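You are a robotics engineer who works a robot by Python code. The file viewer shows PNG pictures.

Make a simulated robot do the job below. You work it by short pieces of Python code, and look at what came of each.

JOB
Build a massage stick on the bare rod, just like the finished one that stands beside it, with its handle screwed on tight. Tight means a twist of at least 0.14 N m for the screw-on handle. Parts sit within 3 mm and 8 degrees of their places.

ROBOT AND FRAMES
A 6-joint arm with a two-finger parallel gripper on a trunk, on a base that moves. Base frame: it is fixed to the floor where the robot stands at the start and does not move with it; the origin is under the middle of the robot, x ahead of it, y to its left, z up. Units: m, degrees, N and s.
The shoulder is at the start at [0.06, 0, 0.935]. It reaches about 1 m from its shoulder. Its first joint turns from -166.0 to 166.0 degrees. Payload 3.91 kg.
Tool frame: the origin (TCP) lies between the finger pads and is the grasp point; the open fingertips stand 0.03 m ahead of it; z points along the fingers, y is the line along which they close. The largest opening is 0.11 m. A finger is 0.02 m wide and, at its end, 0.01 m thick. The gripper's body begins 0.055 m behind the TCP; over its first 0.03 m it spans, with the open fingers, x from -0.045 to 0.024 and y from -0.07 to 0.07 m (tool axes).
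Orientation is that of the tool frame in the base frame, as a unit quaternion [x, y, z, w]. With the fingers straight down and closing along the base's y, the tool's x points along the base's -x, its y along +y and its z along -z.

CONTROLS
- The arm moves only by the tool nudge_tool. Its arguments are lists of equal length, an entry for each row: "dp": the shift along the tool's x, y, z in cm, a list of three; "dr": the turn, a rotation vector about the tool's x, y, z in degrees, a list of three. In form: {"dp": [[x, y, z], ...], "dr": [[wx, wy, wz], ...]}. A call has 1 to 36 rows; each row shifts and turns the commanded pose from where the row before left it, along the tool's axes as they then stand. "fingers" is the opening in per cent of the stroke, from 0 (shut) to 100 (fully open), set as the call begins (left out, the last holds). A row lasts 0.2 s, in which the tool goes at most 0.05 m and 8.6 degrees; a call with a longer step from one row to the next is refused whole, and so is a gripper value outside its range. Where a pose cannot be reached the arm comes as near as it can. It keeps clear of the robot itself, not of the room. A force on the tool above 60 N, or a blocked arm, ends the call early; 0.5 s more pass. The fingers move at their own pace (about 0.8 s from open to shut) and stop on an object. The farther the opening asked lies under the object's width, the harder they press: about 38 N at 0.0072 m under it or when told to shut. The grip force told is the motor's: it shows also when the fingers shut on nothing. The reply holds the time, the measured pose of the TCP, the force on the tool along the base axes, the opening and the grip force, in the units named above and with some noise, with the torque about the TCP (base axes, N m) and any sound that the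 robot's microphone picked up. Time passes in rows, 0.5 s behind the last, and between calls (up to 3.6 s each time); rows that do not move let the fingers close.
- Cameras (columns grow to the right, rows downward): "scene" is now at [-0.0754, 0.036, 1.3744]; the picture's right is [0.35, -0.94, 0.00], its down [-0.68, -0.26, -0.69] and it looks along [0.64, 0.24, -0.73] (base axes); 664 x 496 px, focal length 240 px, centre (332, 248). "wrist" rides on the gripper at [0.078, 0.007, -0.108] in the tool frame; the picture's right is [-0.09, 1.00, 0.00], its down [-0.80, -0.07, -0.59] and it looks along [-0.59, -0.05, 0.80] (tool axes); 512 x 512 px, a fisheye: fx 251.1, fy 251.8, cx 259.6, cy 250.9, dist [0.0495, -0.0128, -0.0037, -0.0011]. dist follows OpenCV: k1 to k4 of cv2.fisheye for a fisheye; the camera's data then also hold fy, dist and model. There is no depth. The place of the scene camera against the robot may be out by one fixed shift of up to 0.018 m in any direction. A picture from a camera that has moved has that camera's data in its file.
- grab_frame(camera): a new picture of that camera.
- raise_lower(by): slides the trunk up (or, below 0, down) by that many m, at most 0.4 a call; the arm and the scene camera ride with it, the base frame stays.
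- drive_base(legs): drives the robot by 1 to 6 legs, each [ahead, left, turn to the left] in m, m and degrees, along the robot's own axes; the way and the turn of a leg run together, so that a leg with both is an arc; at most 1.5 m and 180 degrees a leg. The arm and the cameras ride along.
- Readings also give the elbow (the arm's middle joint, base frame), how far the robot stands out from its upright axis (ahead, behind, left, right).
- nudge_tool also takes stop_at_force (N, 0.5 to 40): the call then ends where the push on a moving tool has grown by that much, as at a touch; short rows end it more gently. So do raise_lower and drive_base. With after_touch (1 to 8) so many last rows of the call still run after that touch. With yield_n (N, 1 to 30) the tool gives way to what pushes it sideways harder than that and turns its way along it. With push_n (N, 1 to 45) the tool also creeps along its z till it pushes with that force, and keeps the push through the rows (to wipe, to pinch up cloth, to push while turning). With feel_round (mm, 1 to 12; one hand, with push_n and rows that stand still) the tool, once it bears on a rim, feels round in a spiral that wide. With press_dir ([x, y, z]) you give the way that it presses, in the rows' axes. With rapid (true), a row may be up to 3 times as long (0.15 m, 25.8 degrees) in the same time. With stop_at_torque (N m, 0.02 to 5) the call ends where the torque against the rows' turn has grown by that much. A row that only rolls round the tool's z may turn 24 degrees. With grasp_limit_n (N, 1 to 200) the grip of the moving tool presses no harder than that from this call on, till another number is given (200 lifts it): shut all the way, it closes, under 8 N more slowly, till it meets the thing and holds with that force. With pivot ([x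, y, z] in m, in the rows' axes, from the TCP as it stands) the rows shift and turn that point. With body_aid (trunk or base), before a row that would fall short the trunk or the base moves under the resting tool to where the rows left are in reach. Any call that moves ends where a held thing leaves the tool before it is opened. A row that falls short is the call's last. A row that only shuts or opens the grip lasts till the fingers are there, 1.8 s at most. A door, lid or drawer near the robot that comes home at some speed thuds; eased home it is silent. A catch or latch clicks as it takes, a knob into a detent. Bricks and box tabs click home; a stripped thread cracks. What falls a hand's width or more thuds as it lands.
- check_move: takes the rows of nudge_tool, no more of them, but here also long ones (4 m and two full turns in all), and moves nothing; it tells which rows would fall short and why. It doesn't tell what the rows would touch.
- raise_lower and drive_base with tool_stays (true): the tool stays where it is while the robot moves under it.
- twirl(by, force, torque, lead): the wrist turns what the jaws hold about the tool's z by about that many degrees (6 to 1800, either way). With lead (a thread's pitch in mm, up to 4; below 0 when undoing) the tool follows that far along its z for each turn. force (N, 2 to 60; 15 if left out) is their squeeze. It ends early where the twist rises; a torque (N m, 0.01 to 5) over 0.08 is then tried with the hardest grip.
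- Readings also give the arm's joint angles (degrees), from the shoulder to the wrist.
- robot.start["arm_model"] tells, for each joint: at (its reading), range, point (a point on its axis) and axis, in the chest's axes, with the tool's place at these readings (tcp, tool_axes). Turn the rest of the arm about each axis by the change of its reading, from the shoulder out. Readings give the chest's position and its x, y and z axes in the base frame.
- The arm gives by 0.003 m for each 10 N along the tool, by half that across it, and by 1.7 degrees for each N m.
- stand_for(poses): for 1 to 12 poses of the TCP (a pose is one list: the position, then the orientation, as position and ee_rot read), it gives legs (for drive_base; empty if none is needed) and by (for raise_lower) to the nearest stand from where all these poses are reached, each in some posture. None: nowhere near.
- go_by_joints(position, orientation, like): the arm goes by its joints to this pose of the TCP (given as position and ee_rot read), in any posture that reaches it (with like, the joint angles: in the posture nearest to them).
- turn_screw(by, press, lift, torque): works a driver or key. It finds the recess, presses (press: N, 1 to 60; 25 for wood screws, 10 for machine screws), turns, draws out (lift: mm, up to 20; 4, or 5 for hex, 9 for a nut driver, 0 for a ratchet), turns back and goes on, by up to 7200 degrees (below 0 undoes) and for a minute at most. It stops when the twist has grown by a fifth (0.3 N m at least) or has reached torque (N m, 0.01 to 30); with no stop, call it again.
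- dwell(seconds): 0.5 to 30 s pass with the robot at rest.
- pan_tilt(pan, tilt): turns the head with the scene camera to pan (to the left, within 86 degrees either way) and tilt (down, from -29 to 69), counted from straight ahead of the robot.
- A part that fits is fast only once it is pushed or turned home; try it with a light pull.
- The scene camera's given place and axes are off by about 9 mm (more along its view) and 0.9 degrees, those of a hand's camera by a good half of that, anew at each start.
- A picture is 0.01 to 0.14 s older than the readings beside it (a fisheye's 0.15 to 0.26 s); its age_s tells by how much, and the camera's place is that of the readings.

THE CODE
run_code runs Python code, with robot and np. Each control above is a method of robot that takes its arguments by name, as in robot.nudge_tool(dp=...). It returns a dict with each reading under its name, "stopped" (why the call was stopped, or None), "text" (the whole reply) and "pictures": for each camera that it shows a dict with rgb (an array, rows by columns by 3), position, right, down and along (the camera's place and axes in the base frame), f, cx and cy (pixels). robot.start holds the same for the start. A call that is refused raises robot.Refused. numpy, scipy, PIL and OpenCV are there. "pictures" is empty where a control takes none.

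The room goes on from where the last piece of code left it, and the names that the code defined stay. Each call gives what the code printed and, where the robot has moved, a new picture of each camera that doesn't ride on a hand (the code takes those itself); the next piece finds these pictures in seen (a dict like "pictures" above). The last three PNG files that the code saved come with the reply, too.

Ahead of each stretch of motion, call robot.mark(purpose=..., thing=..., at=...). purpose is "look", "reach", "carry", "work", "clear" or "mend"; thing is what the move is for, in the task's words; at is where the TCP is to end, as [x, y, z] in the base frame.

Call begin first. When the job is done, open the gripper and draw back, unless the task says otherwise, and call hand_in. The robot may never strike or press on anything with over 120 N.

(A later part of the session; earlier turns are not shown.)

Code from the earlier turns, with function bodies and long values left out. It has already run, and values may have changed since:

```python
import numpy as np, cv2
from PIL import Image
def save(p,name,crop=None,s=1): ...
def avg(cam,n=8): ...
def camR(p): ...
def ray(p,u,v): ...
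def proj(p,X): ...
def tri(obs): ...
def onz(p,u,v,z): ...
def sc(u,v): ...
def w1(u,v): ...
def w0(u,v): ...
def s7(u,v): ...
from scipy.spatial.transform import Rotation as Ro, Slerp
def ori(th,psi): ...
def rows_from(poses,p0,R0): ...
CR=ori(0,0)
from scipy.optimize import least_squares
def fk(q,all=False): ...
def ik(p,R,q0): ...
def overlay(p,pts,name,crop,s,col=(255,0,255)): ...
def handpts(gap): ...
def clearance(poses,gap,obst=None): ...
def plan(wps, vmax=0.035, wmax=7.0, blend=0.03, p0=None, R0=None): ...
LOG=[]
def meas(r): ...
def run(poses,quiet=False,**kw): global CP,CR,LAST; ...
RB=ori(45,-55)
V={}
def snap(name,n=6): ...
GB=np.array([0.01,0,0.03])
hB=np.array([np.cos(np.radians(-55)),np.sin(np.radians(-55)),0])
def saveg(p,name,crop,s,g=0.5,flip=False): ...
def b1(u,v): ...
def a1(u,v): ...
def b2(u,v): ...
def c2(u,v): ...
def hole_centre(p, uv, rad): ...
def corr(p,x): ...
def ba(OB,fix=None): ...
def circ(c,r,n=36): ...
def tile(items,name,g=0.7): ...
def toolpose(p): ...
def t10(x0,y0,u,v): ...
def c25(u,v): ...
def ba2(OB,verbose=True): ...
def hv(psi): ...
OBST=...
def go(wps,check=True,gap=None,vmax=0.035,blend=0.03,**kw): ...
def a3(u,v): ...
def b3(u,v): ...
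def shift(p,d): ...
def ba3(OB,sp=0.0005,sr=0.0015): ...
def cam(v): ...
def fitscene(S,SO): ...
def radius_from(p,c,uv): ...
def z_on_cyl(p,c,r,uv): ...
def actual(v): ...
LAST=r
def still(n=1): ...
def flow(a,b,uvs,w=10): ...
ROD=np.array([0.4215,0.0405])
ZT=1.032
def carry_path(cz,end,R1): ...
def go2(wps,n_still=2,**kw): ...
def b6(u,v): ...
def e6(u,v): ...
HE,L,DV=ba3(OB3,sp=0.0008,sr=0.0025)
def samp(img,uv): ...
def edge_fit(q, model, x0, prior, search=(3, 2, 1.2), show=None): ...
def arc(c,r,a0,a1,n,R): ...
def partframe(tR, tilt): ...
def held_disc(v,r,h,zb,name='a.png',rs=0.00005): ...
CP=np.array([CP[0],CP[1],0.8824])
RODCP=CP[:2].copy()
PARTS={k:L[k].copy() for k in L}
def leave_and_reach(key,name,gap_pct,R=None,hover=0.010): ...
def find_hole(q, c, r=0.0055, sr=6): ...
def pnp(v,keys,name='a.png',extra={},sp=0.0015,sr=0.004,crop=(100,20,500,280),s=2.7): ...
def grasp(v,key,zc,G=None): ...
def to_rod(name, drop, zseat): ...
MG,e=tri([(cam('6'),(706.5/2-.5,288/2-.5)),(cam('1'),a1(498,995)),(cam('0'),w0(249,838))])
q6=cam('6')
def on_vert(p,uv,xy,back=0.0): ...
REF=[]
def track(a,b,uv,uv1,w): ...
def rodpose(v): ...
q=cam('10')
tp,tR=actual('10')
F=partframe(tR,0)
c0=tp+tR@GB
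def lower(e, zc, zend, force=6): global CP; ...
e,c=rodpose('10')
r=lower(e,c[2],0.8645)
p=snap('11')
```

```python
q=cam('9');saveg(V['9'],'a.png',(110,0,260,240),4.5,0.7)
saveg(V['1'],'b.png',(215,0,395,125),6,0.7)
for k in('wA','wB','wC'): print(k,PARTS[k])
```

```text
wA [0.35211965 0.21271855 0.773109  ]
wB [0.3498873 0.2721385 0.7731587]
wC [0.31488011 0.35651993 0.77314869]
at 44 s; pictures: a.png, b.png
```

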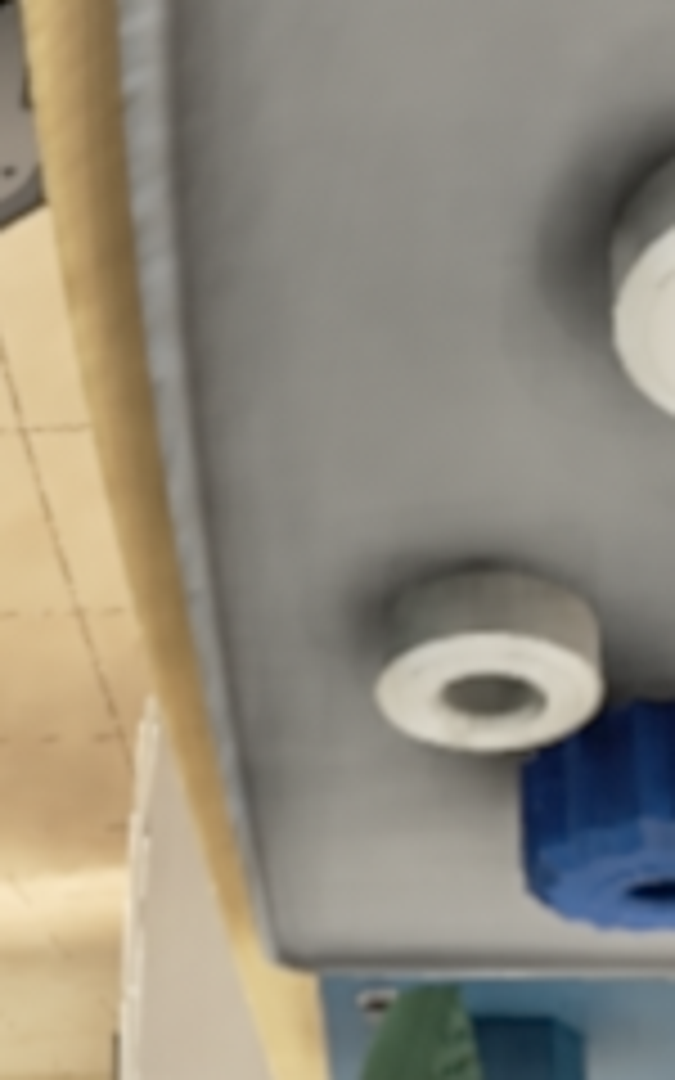

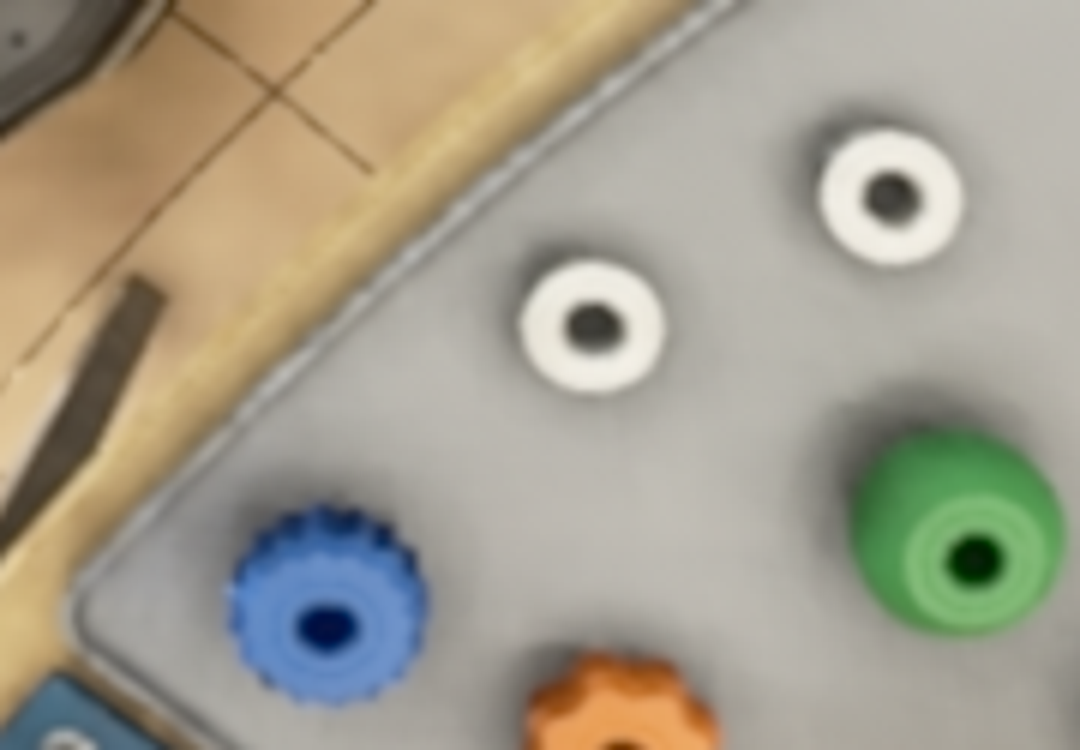

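```python
OFF=np.array([-0.0015,-0.002,-0.0005])
RW=ori(45,-38)
r=leave_and_reach('wA','first white spacer',44,R=RW)
print(r['joint angles'])
p=snap('12');save(p,'b.png',None,2)
obs=pnp('12',['wA','wB','green','orA','orB','redA'])
q=cam('12');overlay(q,np.vstack([circ(PARTS['wA'],.0125)]+[circ(PARTS[k],.0055,12) for k in obs]),'a.png',(200,80,500,270),3.6)
```

```text
10 {'rod': 0.017, 'green': 0.022}
t 46.8 pos [0.3418 0.2204 0.8152] err mm [-0.7 -3.  -3.6] rot err [-0.42  0.26  0.14] F [0.9, -0.1, -0.3] M [0.0, 0.02, 0.01] gap 0.0481 0.1 stopped None
[-66.8, 38.8, 0.0, 122.6, -59.6, 52.2, 156.5]
pose fix [ 1.4 -2.2 -0.1] [0.45 0.06 0.01] {'wA': [0.0, 0.1], 'wB': [-0.3, -0.1], 'green': [0.4, 0.3], 'orA': [4.7, -5.0], 'orB': [-4.2, -3.1], 'redA': [-0.1, 1.0]}
corner minus commanded corner mm [-0.8 -4.6 -2.4] rot [0.07 0.44 0.1 ]
at 47 s; pictures: scene, b.png, a.png
```

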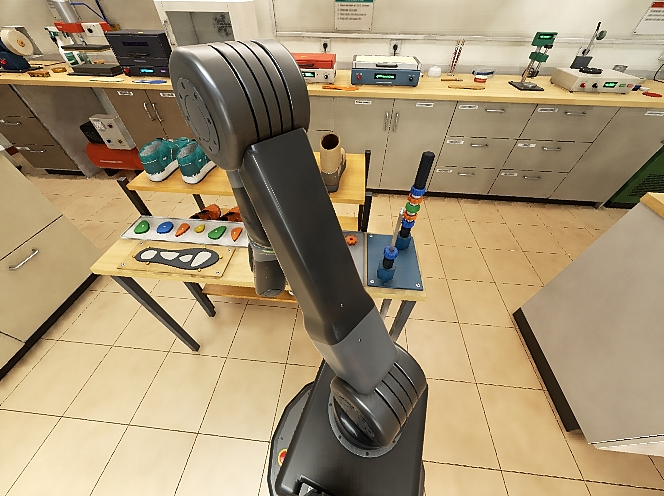

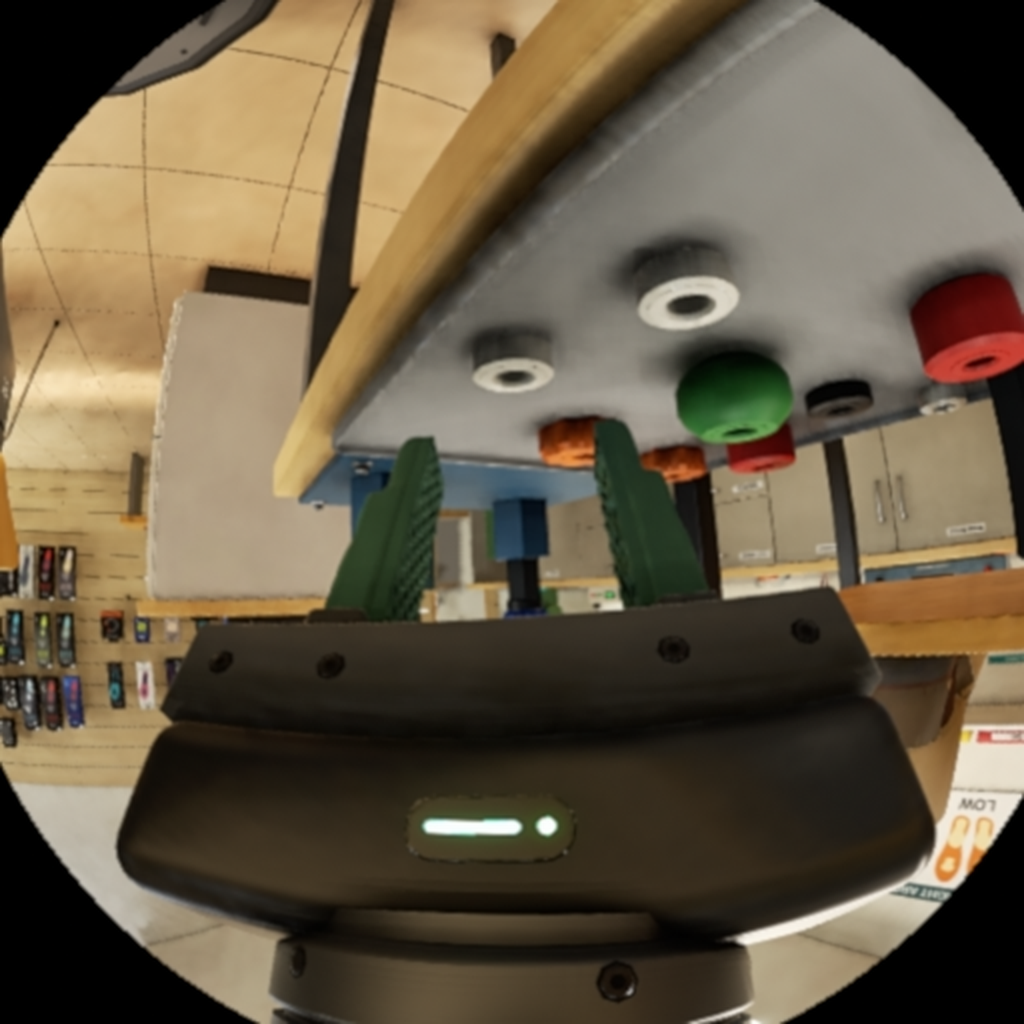

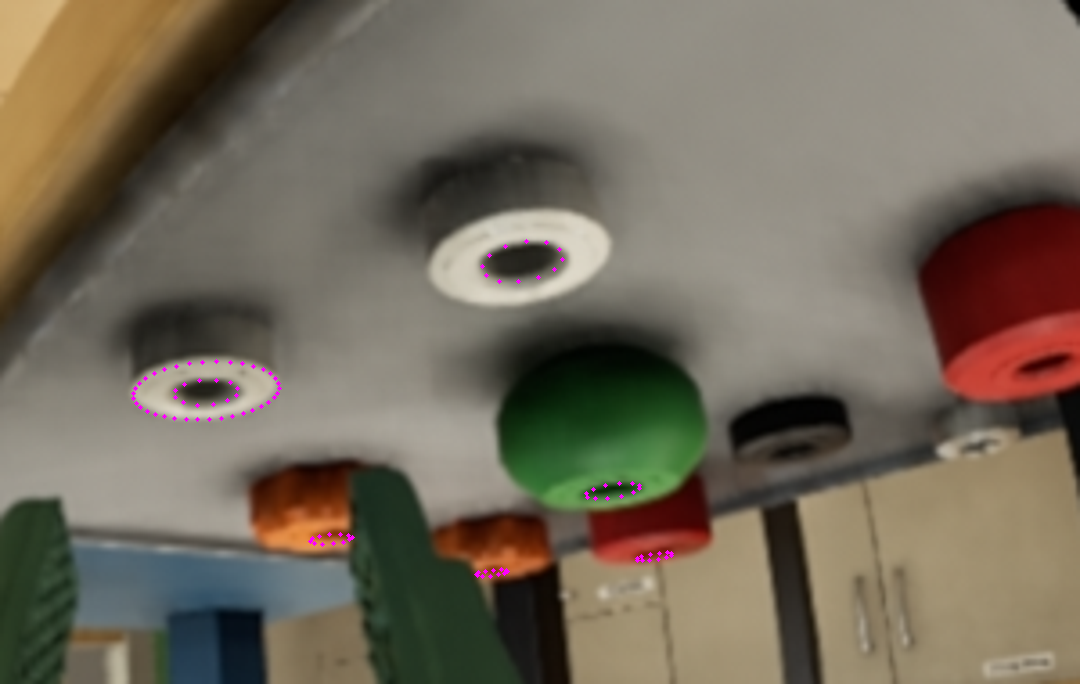

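```python
obs=pnp('12',['wA','wB','green','redB','wD'])
def grasp(v,key,zc,G=None,fingers=None):
    G=GB if G is None else G
    tp,tR=actual(v);d=np.r_[PARTS[key][:2],zc]-(tp+tR@G);print('shift',np.round(d*1000,1))
    tgt=CP+d;mid=np.r_[tgt[:2],CP[2]-0.006]
    kw={} if fingers is None else {'fingers':fingers}
    r=go2([(mid,CR),(tgt,CR)],n_still=0,vmax=0.008,blend=0.003,stop_at_force=4,**kw)
    if r['stopped']: raise RuntimeError('touch')
    return run(still(1),fingers=0)
def resync():
    # re-base the tracked pose on the reading (position only)
    global CP
    CP=np.array(LAST['position'])
RODMP=np.array([0.4167,0.0516])   # TCP reading with a part centred on the rod
def to_rod(name,drop,zseat):
    robot.mark(purpose='carry',thing=name,at=(np.r_[ROD,zseat+drop]-RB@GB).tolist())
    resync();end=np.r_[RODMP+(RB@GB)[:2],ZT+0.010+drop]
    return go2(carry_path(0,end,RB),n_still=1)
r=grasp('12','wA',0.766,fingers=32)
if 0.022<r['finger_gap']<0.028:
    r=to_rod('first white spacer',0.0015,0.884)
    p=snap('13',10);saveg(p,'b.png',(200,150,320,270),8,0.8)
    e,c=rodpose('13');cb,x=held_disc('13',0.0125,0.0085,-0.0012)
```

```text
pose fix [ 1.  -2.2 -0. ] [0.34 0.   0.28] {'wA': [0.1, -0.2], 'wB': [-0.1, -0.0], 'green': [0.0, 0.2], 'redB': [-0.2, 0.5], 'wD': [0.5, -0.7]}
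corner minus commanded corner mm [-0.9 -4.5 -2.2] rot [-0.04  0.39  0.37]
shift [ -0.6   2.5 -22.3]
6 {'green': 0.017}
t 48.5 pos [0.3417 0.2238 0.7938] err mm [-0.1 -2.2 -2.6] rot err [-0.26 -0.18  0.03] F [0.0, 0.5, 0.1] M [0.02, 0.03, -0.03] gap 0.0351 0.1 stopped None
t 49.2 pos [0.3405 0.2242 0.7943] err mm [-1.3 -1.8 -2.1] rot err [-0.32 -0.04 -0.02] F [-0.7, -0.5, 1.5] M [-0.03, 0.04, -0.03] gap 0.0238 37.3 stopped None
15 {'rod': 0.012, 'green': 0.03}
t 52.4 pos [0.4189 0.0527 1.074 ] err mm [2.2 1.1 2.2] rot err [-0.56  0.01  0.29] F [-0.5, -0.4, -0.4] M [0.02, -0.01, -0.01] gap 0.0238 37.9 stopped None
19 features, median res 0.05 first [-0.   0.2] | corner [0.4233 0.0432 1.0462] rod is ahead 1.45 side -3.19 mm rot [-0.43  0.21  0.17]
in hand (ahead, side, up) mm [ 2.36 -0.94 -1.52] tilt 1.06 h 8.06 r 12.49 sd [1.98 0.22 0.68 6.71 0.19 0.05] rms 0.37
at 52 s; pictures: scene, b.png, a.png
```

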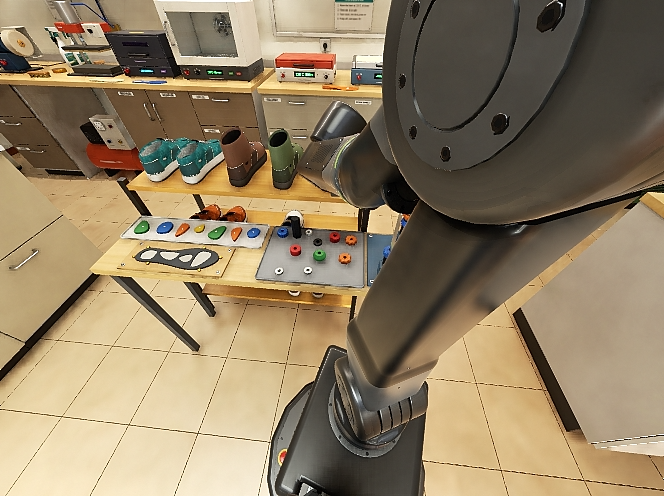

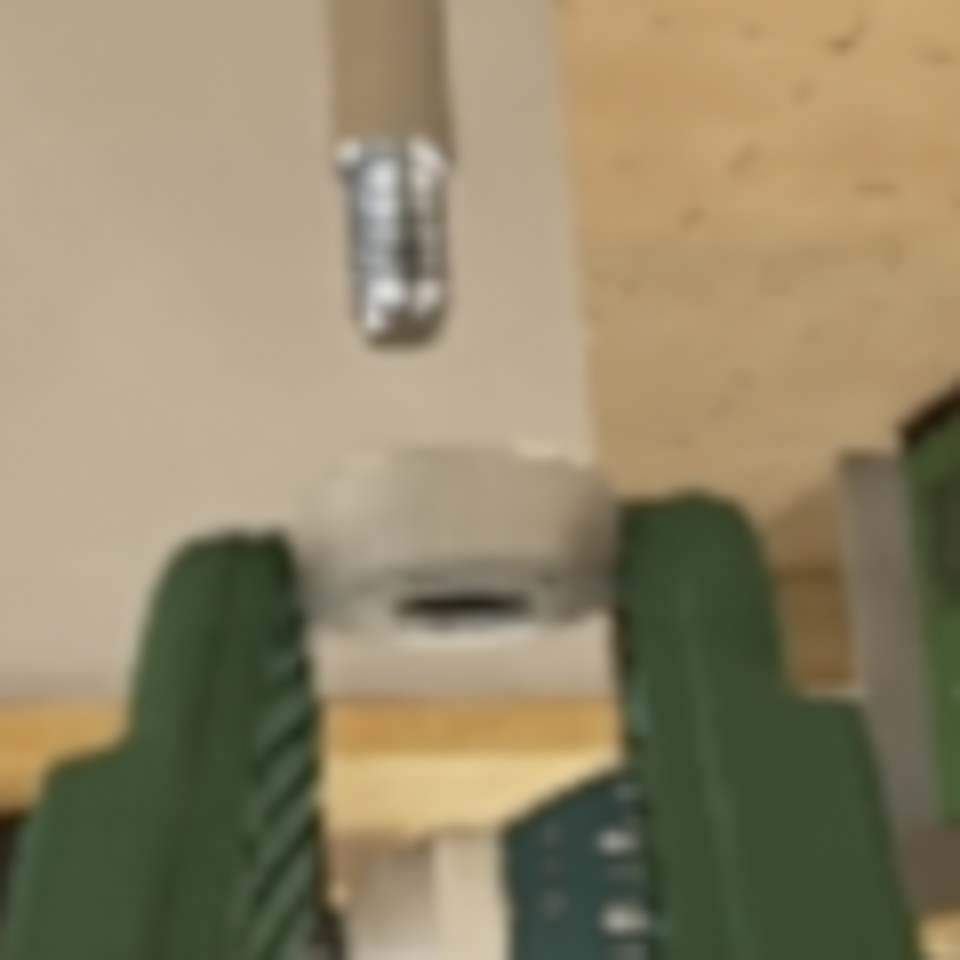

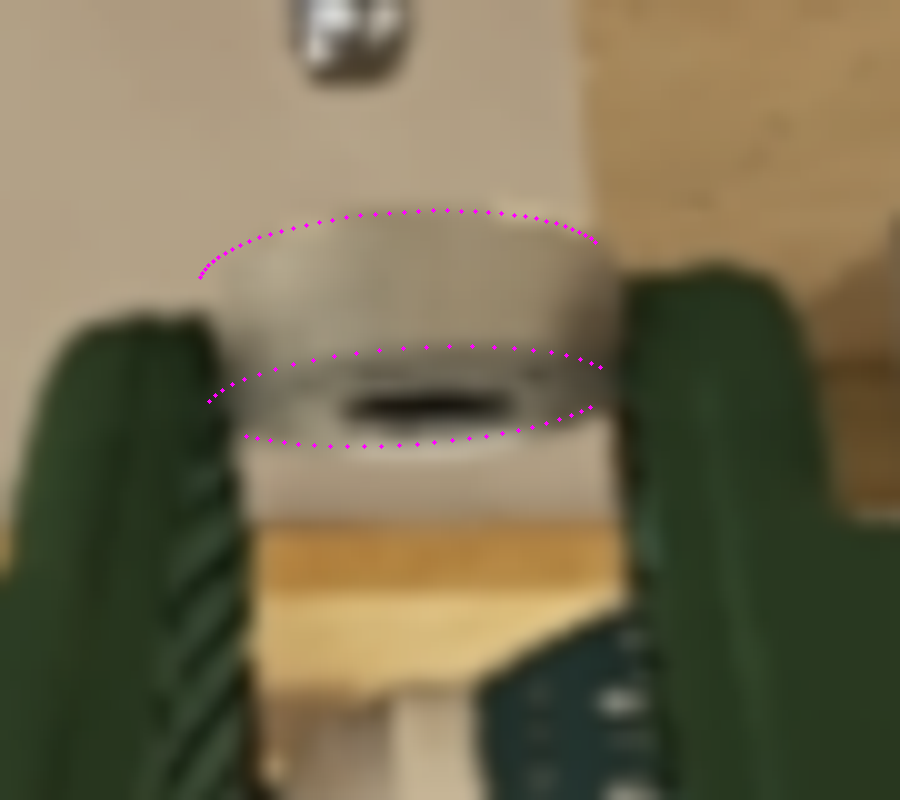

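```python
RODCP=CP[:2]+e[:2];ZOFF=c[2]-(CP+RB@GB)[2];print(RODCP,ZOFF)
r=lower(e,c[2],0.887)
p=snap('14');saveg(p,'b.png',(180,60,420,320),4,0.7)
```

```text
[0.41492413 0.04858181] 0.002729390373802154
t 54.0 went 0.0123 of 0.1592 corner now 1.0339 pos [0.4153, 0.0495, 1.0617] F [0.7, 0.5, -0.3] [-0.03, -0.03, 0.01] gap 0.0238 | stopped in row 5: the force on the tool  of 19 rows
at 54 s; pictures: scene, b.png
```

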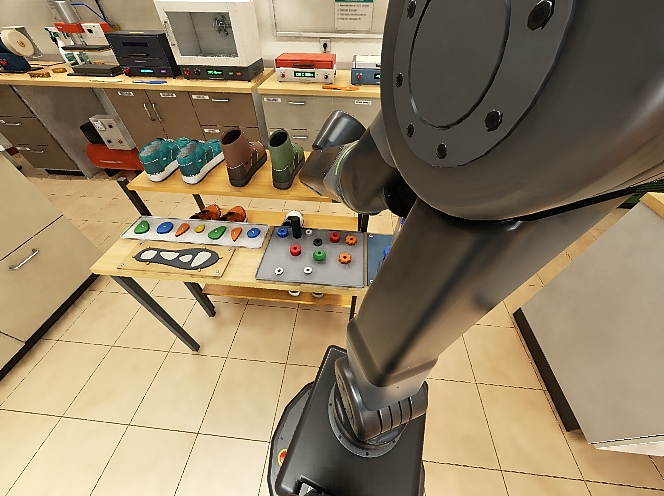

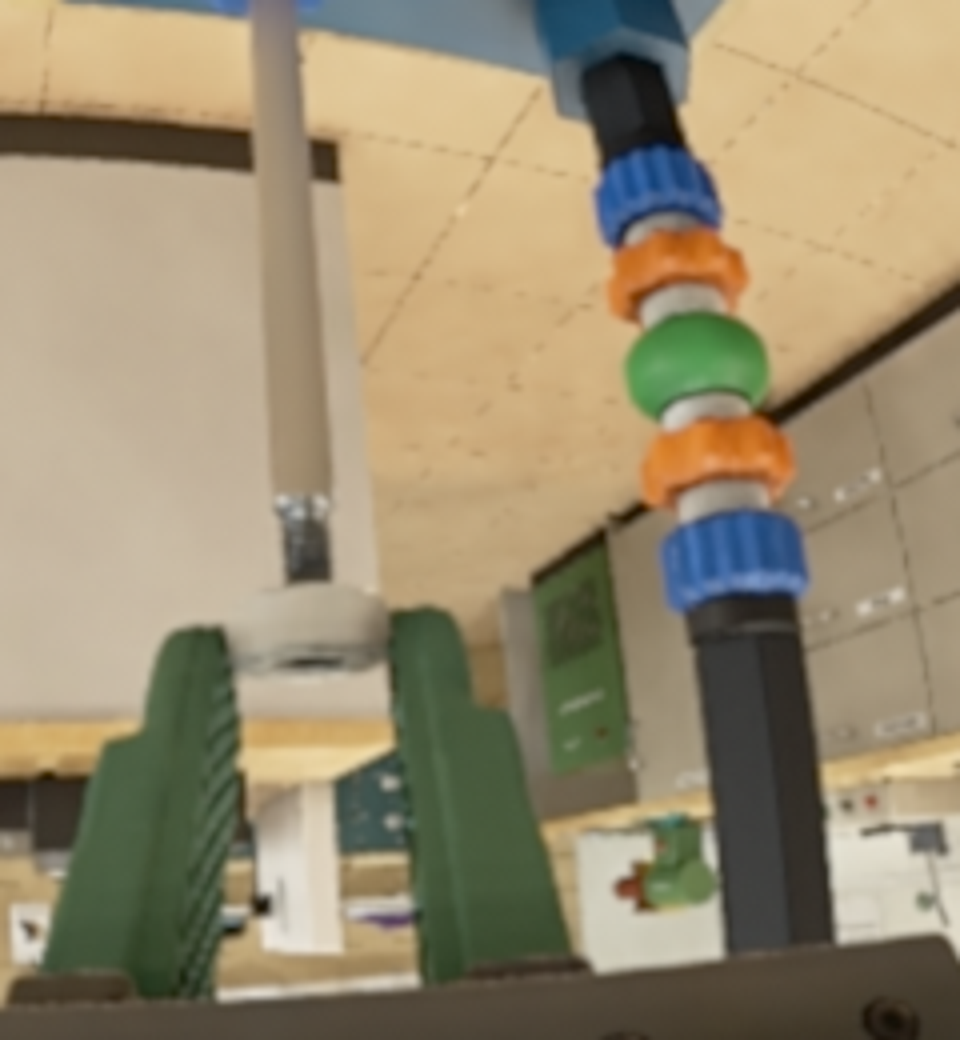

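```python
print(LAST['text'])
p=snap('14',20);e,c=rodpose('14')
def stretch(p,crop,s,lo,hi):
    a=np.clip((np.asarray(p['rgb'],float)-lo)/(hi-lo),0,1)*255
    im=Image.fromarray(a.astype(np.uint8)).crop(crop);return np.array(im.resize((int(im.width*s),int(im.height*s)),Image.BICUBIC))
Image.fromarray(np.vstack([stretch(V[v],(225,190,290,240),12,40,200) for v in('13','14')])).save('a.png')
```

```text
time_s: 54.0
position: [0.4153, 0.0495, 1.0617]
ee_rot: [0.423, 0.82, -0.18, 0.342]
ft_force: [0.7, 0.5, -0.3]
moment: [-0.03, -0.03, 0.01]
finger_gap: 0.0238
grip_force: 38.3
joint angles: [-39.9, 6.2, 0.0, 110.4, -47.3, 75.0, 112.2]
elbow: [0.0582, -0.0001, 1.3679]
joints allow a turn about the tool's z of: [60.0, -280.0]
trunk travel left (down, up): [-0.35, 0.19]
robot x, y, heading: [-0.0019, -0.0013, 0.1]
stands out: [0.45, 0.28, 0.28, 0.28]
chest position: [0.0016, -0.0, 0.9362]
chest axes: [[1.0, 0.0, -0.0001], [0.0, 1.0, -0.0004], [0.0001, 0.0004, 1.0]]
head pan, tilt: [20.8, 46.6]
stopped in row 5: the force on the tool changed by as much as was asked; the commanded pose now lies on the row's line, as far along as the tool got
17 features, median res 0.11 first [ 0.  -0.1] | corner [0.4218 0.0394 1.0336] rod is ahead -0.77 side 0.16 mm rot [-0.49  0.21  0.17]
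at 54 s; pictures: a.png
```

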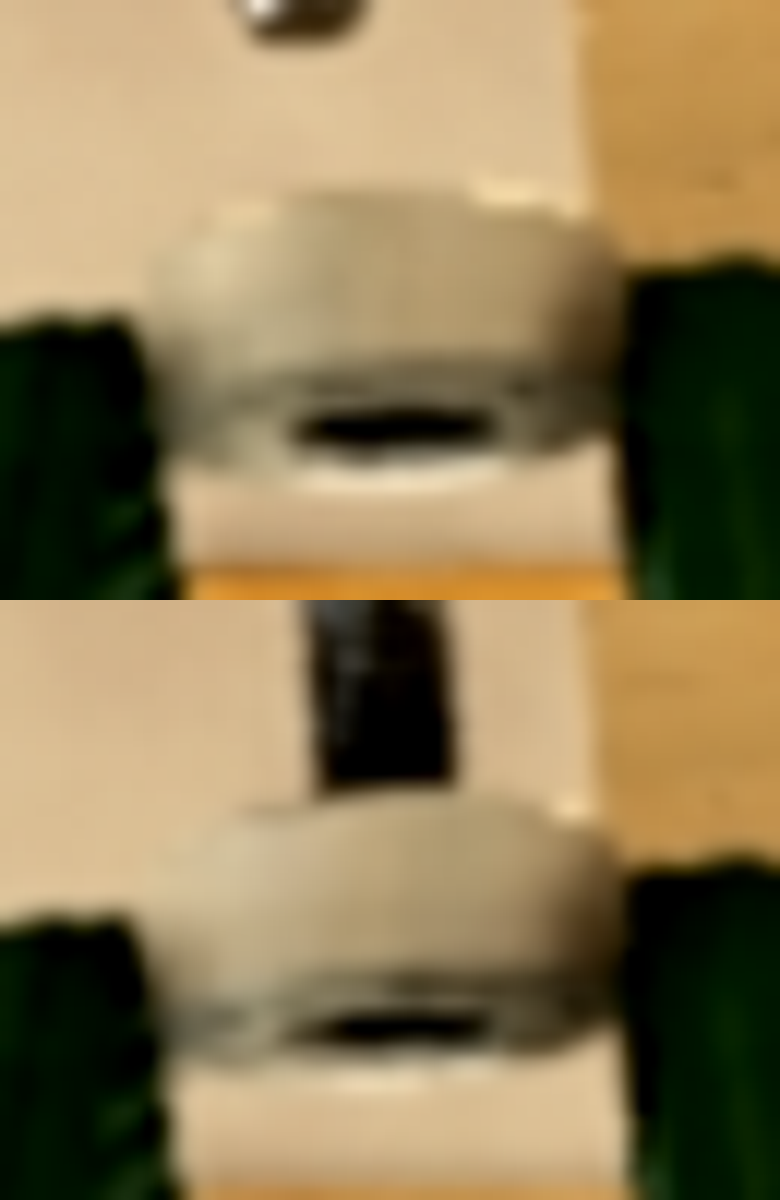

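```python
robot.mark(purpose='mend',thing='first white spacer',at=(np.r_[ROD,0.887]-RB@GB).tolist())
def lower(e,zc,zend,force=6,zs=None):
    global CP
    D=zc-zend;zs=list(zs or [0.003,0.006,0.009,0.012,0.015,0.019,0.023,0.028,0.033])
    zs=[z for z in zs if z<D-0.007]
    n=int(np.ceil((D-0.006-zs[-1])/0.02));zs+=list(np.linspace(zs[-1],D-0.006,n+1)[1:]);zs+=list(D+np.array([-0.003,-0.001,0.0005,0.0015,0.0025]))
    p0=CP.copy();path=[(p0+e*min(1,(i+1)/2)-[0,0,z],CR) for i,z in enumerate(zs)]
    mp0=np.array(LAST['position'])
    dp,dr=rows_from(path,CP,CR);r=robot.nudge_tool(dp=dp,dr=dr,stop_at_force=force);LOG.append(r);globals()['LAST']=r
    went=mp0[2]-r['position'][2];CP=path[-1][0].copy()
    if r['stopped']: CP[2]=p0[2]-went
    print('t',r['time_s'],'went',round(went,4),'of',round(D,4),'corner now',round(zc-went,4),'pos',r['position'],'F',r['ft_force'],r['moment'],'gap',r['finger_gap'],'|',(r['stopped'] or '')[:40],'of',len(path),'rows')
    extra=set(r)-set(LOG[0])-{'mean force'}
    if extra: print({k:r[k] for k in extra})
    return r
r=lower(-0.0023*hB,c[2],0.887,force=5,zs=[-0.001,-0.001,0.001,0.003,0.006,0.009,0.013,0.017,0.021,0.026])
p=snap('15');saveg(p,'b.png',(180,60,420,320),4,0.7)
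```

```text
t 62.0 went 0.1455 of 0.1466 corner now 0.8881 pos [0.4152, 0.0527, 0.9162] F [0.0, 0.4, 2.2] [-0.04, -0.03, -0.03] gap 0.0238 | stopped in row 21: the force on the tool of 21 rows
{'stopped in row 21': "the force on the tool changed by as much as was asked; the commanded pose now lies on the row's line, as far along as the tool got"}
at 62 s; pictures: scene, b.png
```

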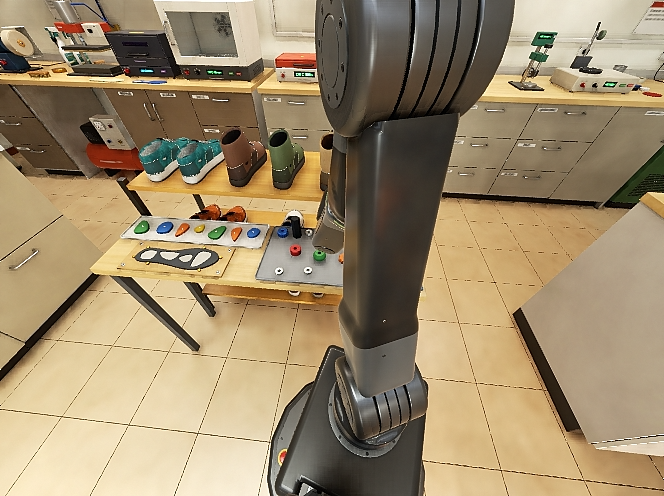

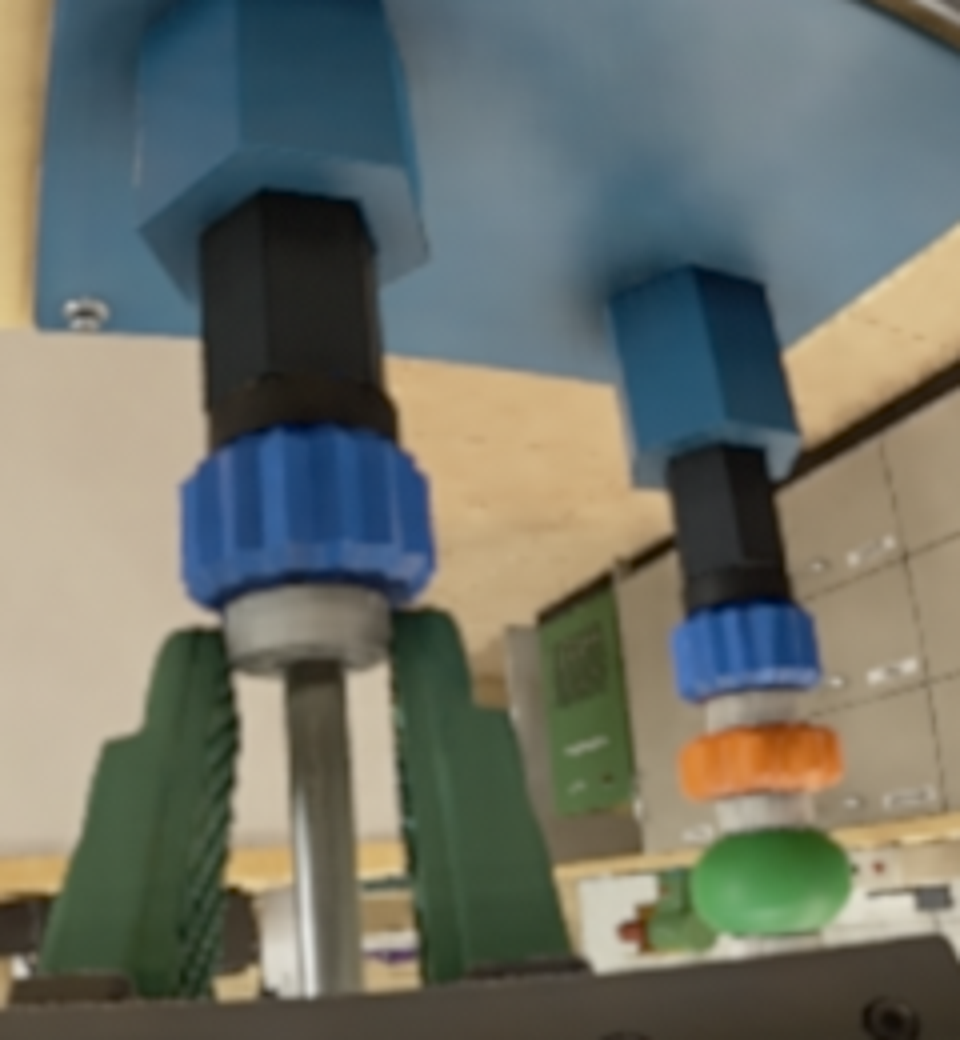

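```python
def reoff():
    global OFF
    OFF=np.array(LAST['position'])-CP+np.array([-0.001,-0.0015,-0.0015]);print('OFF',np.round(OFF*1000,1))
reoff()
r=leave_and_reach('orA','first orange roller',51)
p=snap('16');save(p,'b.png',None,2)
obs=pnp('16',['wB','green','orA','orB','redA'])
q=cam('16');overlay(q,np.vstack([circ(PARTS[k],.0055,12) for k in obs]),'a.png',(180,60,480,250),3.6)
```

```text
OFF [0.6 0.7 0.7]
10 {'rod': 0.021, 'redB': 0.033}
t 64.9 pos [0.4314 0.1886 0.8178] err mm [ 1.4 -0.1  0.2] rot err [-0.24  0.08  0.23] F [-0.3, -0.1, -1.0] M [0.0, -0.02, 0.01] gap 0.0556 0.0 stopped None
weak wB -36
pose fix [ 1.  -2.  -0.4] [ 0.26 -0.01  0.06] {'green': [-0.1, 0.0], 'orA': [0.2, -0.1], 'orB': [-1.0, -0.2], 'redA': [0.3, 0.2]}
corner minus commanded corner mm [ 0.5 -1.9  1.2] rot [-0.08 -0.05  0.27]
at 65 s; pictures: scene, b.png, a.png
```

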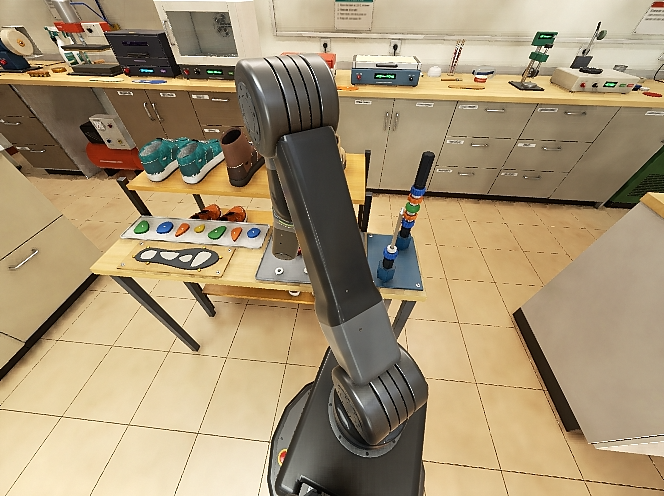

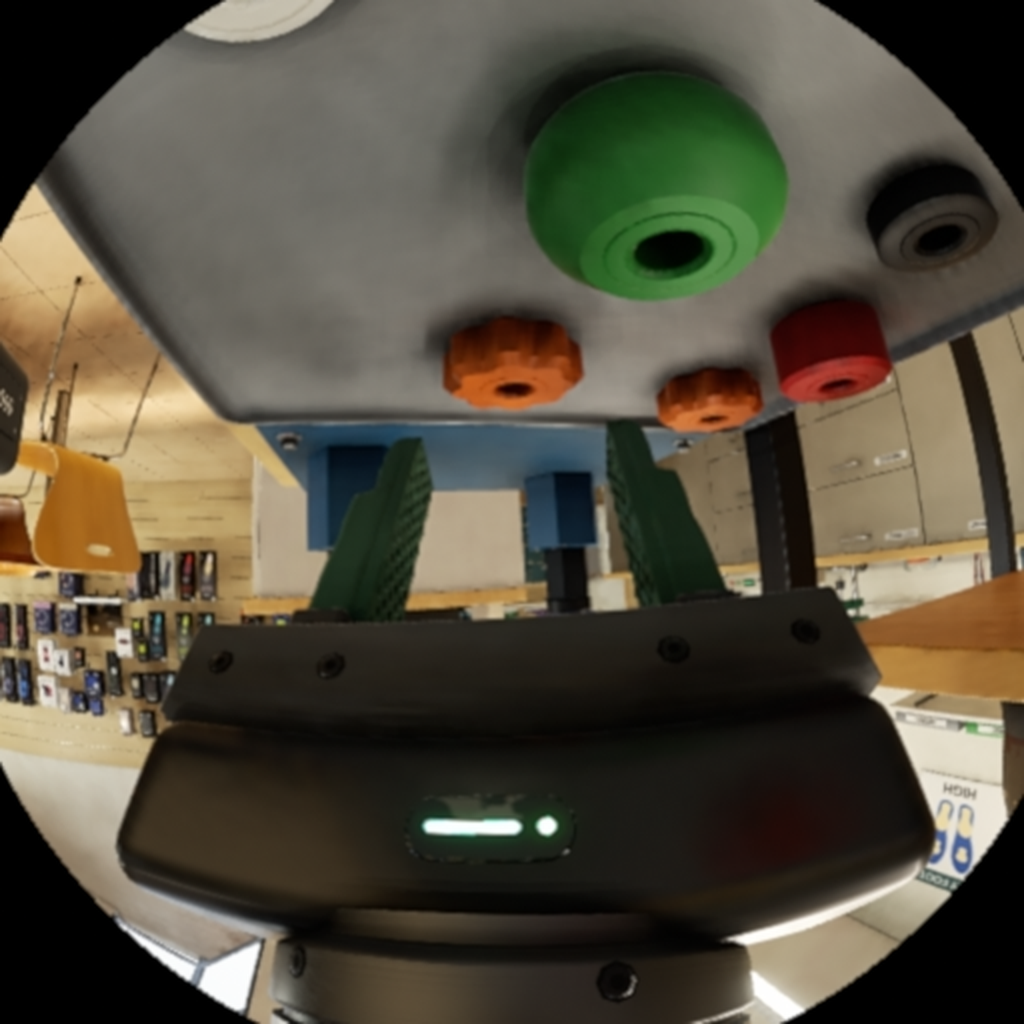

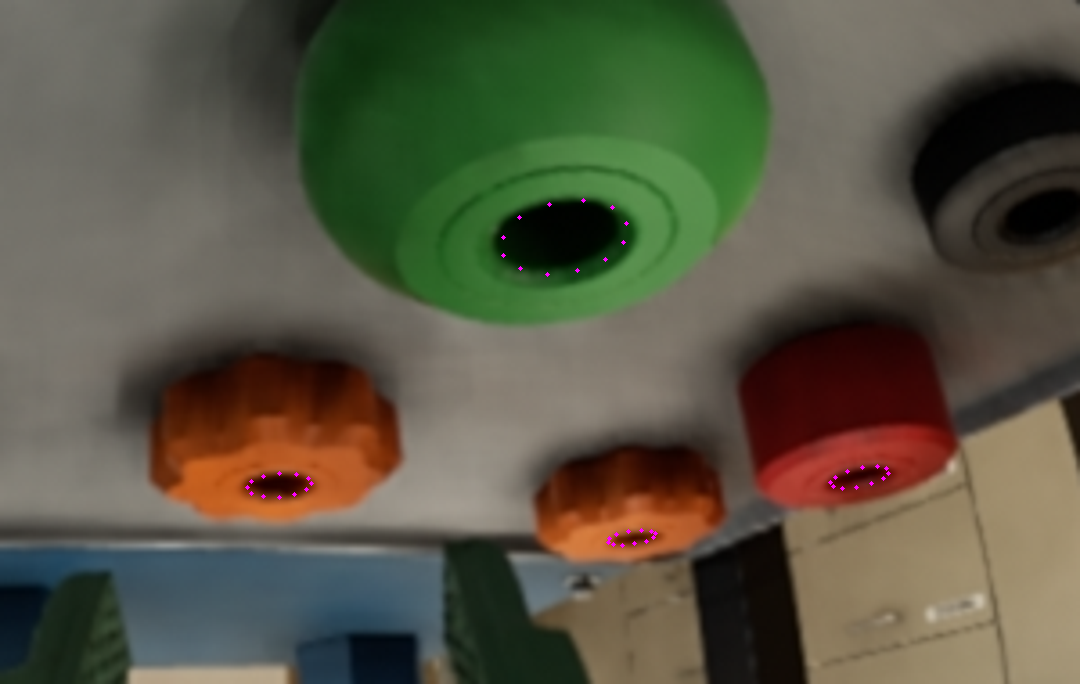

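```python
def h2(u,v): return np.array([u/2-.25,v/2-.25])
obs=pnp('16',['green','orA','redA'],extra={'scr1':h2(289,441),'scr2':h2(683,444),'kA':h2(938,239)})
r=grasp('16','orA',0.7668)
p=snap('17');save(p,'b.png',None,2)
def reltrack(v0,v1,pts3,w=9):
    # pose of view v1 from patches of view v0 at known 3D points
    q0=cam(v0);q=corr(V[v1],HE);X=[];U=[]
    for P in pts3:
        u0=proj(q0,P);u1=proj(q,P)
        if min(u0.min(),u1.min())<8: continue
        u,cc=track(V[v0],V[v1],u0,u1,w)
        if cc>0.7: X.append(P);U.append(u)
    return X,U
obs=pnp('17',['green','redA'])
q=cam('17');overlay(q,np.vstack([circ(PARTS[k],.0055,12) for k in ('green','orA','redA','kA','orB')]+[[PARTS['scr1'],PARTS['scr2']]]),'a.png',(130,130,500,290),3)
```

```text
pose fix [ 0.7 -1.4  0. ] [0.06 0.07 0.11] {'scr1': [0.1, 0.1], 'scr2': [-0.9, 0.1], 'kA': [0.2, -0.7], 'green': [-0.1, 0.3], 'orA': [0.5, -0.6], 'redA': [-0.1, 0.2]}
corner minus commanded corner mm [ 0.1 -1.5  1.8] rot [-0.27  0.04  0.31]
shift [  0.5   2.2 -24.3]
6 {'green': 0.018, 'redB': 0.021}
t 66.6 pos [0.4307 0.1905 0.7941] err mm [ 0.2 -0.4  0.8] rot err [-0.38  0.28  0.13] F [0.1, 0.4, -0.4] M [-0.04, -0.01, 0.0] gap 0.0556 0.1 stopped None
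t 67.8 pos [0.4307 0.1903 0.7939] err mm [ 0.2 -0.6  0.6] rot err [-0.49  0.38  0.24] F [-0.1, 0.3, -0.2] M [0.04, -0.01, 0.0] gap 0.0411 37.4 stopped None
pose fix [-4.   0.6  0.4] [ 0.01 -0.08  0.32] {'green': [-0.1, -0.0], 'redA': [0.1, 0.1]}
corner minus commanded corner mm [-2.3 -0.3  0.6] rot [-0.36  0.22  0.49]
at 68 s; pictures: scene, b.png, a.png
```

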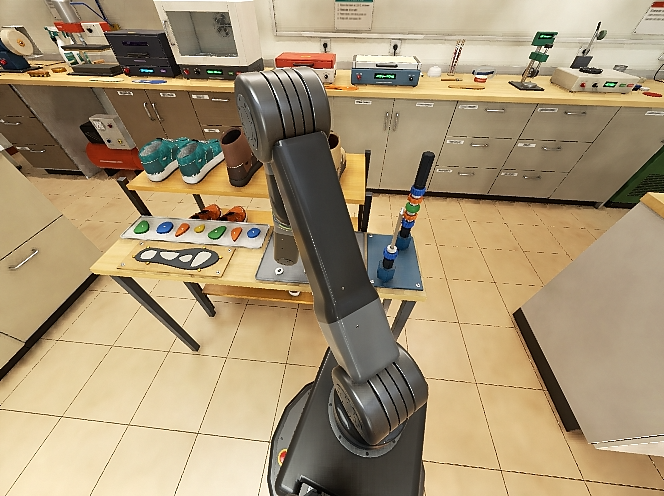

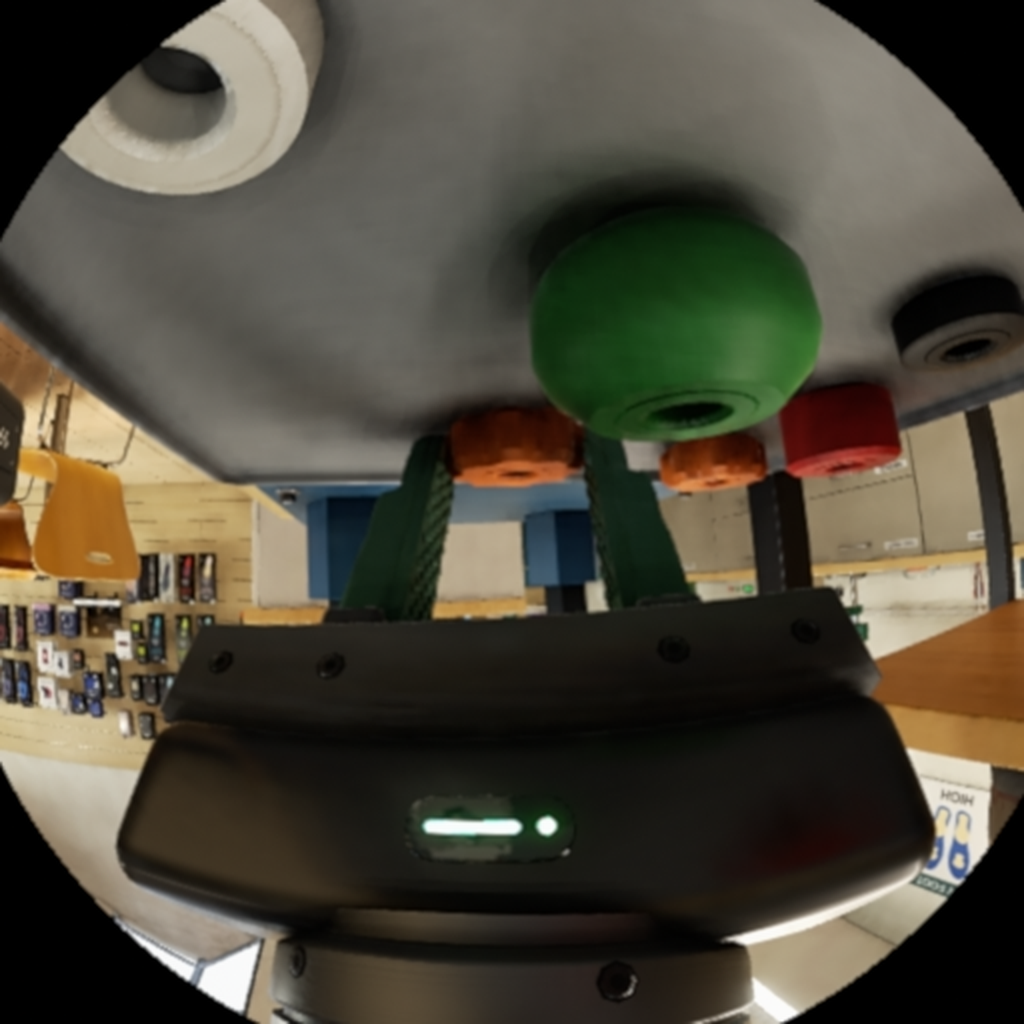

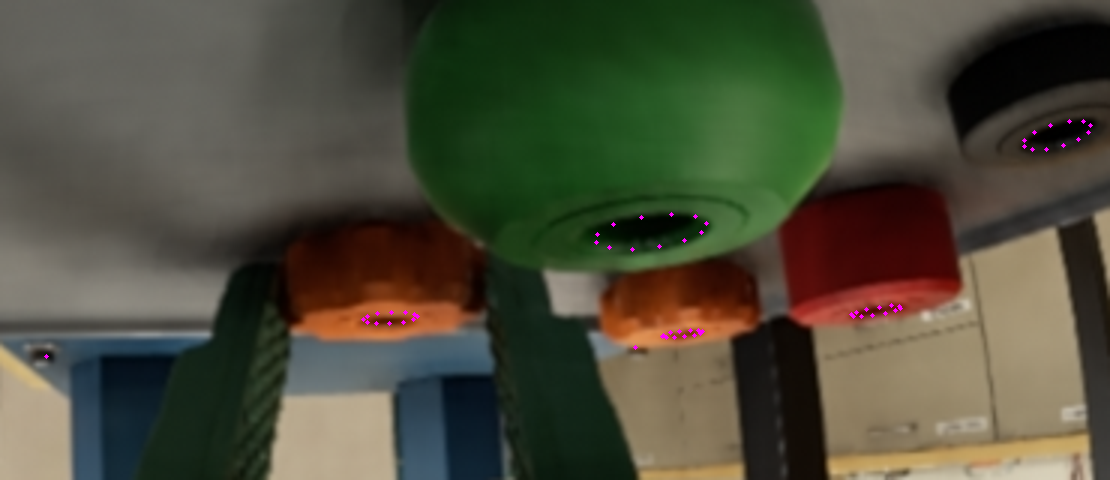

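```python
obs=pnp('17',['green','redA','wB'],extra={'scr1':h2(288,497),'kA':h2(965,350)})
def inhand(v,key):
    tp,tR=actual(v);F=partframe(tR,0);d=F.T@(PARTS[key]-(tp+tR@GB));drop=(tp+tR@GB)[2]-0.7645
    print('part in hand: ahead %.2f side %.2f, hangs %.2f mm'%(d[0]*1000,d[1]*1000,drop*1000));return d[0],drop
ah,drop=inhand('17','orA')
def to_rod(name,drop,zseat,ah=0):
    robot.mark(purpose='carry',thing=name,at=(np.r_[ROD,zseat+drop]-RB@GB).tolist())
    off=np.array(LAST['position'])-CP+np.array([0.001,0.001,0.002])
    end=np.r_[RODMP+(RB@GB)[:2],ZT+0.010+drop]-off-ah*hB
    return go2(carry_path(0,end,RB),n_still=1)
RODMP=np.array([0.4163,0.0505])
r=to_rod('first orange roller',drop,0.895,ah)
p=snap('18',10);saveg(p,'b.png',(200,150,320,270),8,0.8)
e,c=rodpose('18')
```

```text
pose fix [-1.6 -1.  -0.5] [-0.16 -0.25  0.63] {'scr1': [-2.5, -0.0], 'kA': [2.2, -0.6], 'green': [-0.8, 0.1], 'redA': [0.3, 0.2], 'wB': [0.2, 0.0]}
corner minus commanded corner mm [ 0.8 -1.9  0. ] rot [-0.52  0.05  0.8 ]
part in hand: ahead -0.69 side -0.40, hangs 0.56 mm
15 {'rod': 0.017, 'green': 0.025, 'redB': 0.022}
t 71.2 pos [0.4154 0.0496 1.0696] err mm [-0.1  0.1  1.4] rot err [-0.4   0.33  0.27] F [-1.2, 0.7, -0.3] M [0.02, 0.02, 0.0] gap 0.0411 37.6 stopped None
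19 features, median res 0.06 first [-0.   0.1] | corner [0.4213 0.0392 1.0407] rod is ahead -0.68 side 0.72 mm rot [-0.38  0.48  0.19]
at 71 s; pictures: scene, b.png
```

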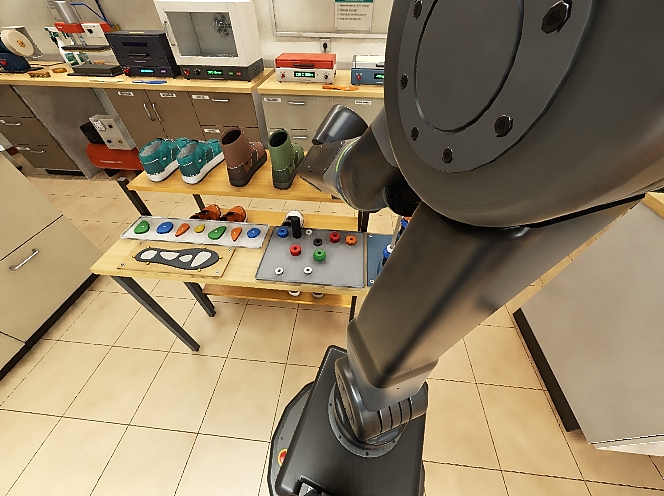

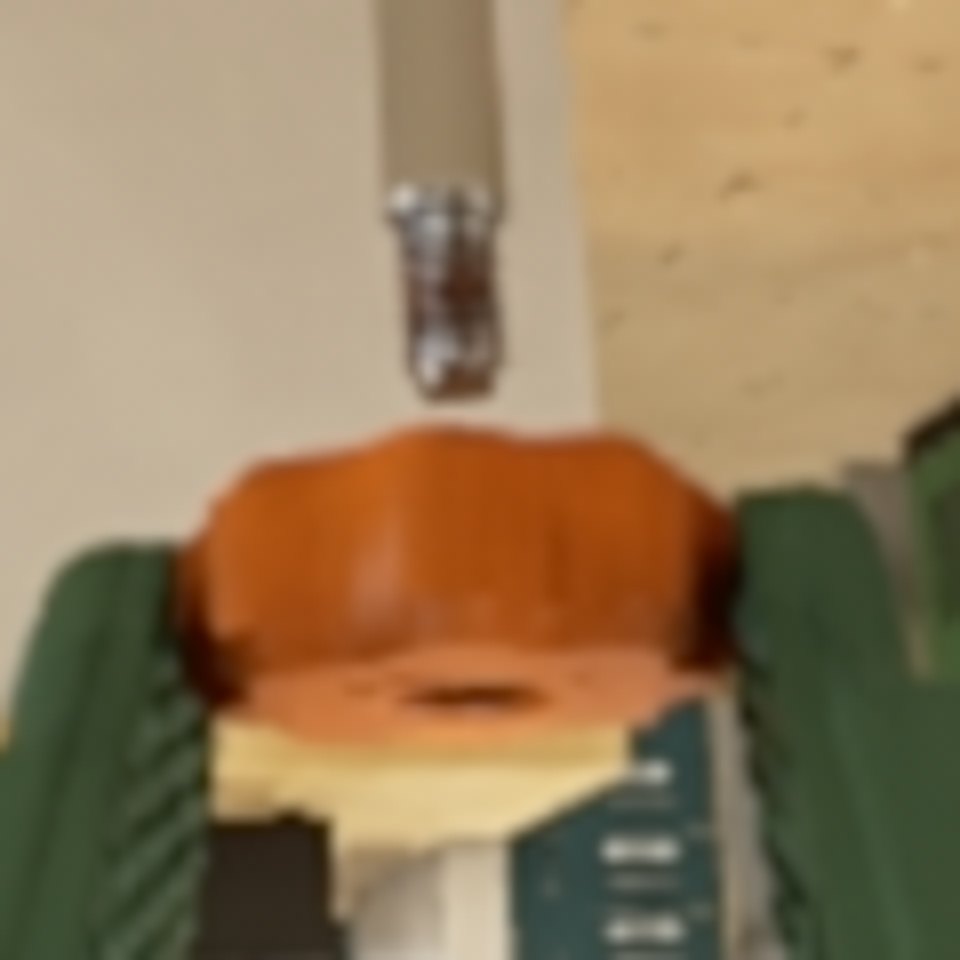

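```python
obs=pnp('17',['green','redA'],extra={'scr1':h2(288,497),'kA':h2(965,350)},sp=0.003);inhand('17','orA')
q=cam('17');overlay(q,np.vstack([circ(PARTS['wB'],.0125),circ(PARTS['wB'],.0055,16),circ(PARTS['green'],.0135),circ(PARTS['green']-[0,0,.0124],.0202),circ(PARTS['kA']-[0,0,.0005],.0151)]),'a.png',(0,0,512,260),2.3)
q=cam('16');overlay(q,np.vstack([circ(PARTS['wB'],.0125),circ(PARTS['wB'],.0055,16),circ(PARTS['green'],.0135),circ(PARTS['green']-[0,0,.0124],.0202),circ(PARTS['kA']-[0,0,.0005],.0151)]),'b.png',(0,0,512,260),2.3)
```

```text
pose fix [-3.5  0.2  0.2] [-0.01 -0.13  0.5 ] {'scr1': [0.1, 0.0], 'kA': [0.1, -0.1], 'green': [-0.0, -0.0], 'redA': [-0.1, 0.1]}
corner minus commanded corner mm [-1.5 -0.7  0.5] rot [-0.38  0.17  0.67]
part in hand: ahead 1.65 side 0.72, hangs 1.00 mm
at 71 s; pictures: a.png, b.png
```

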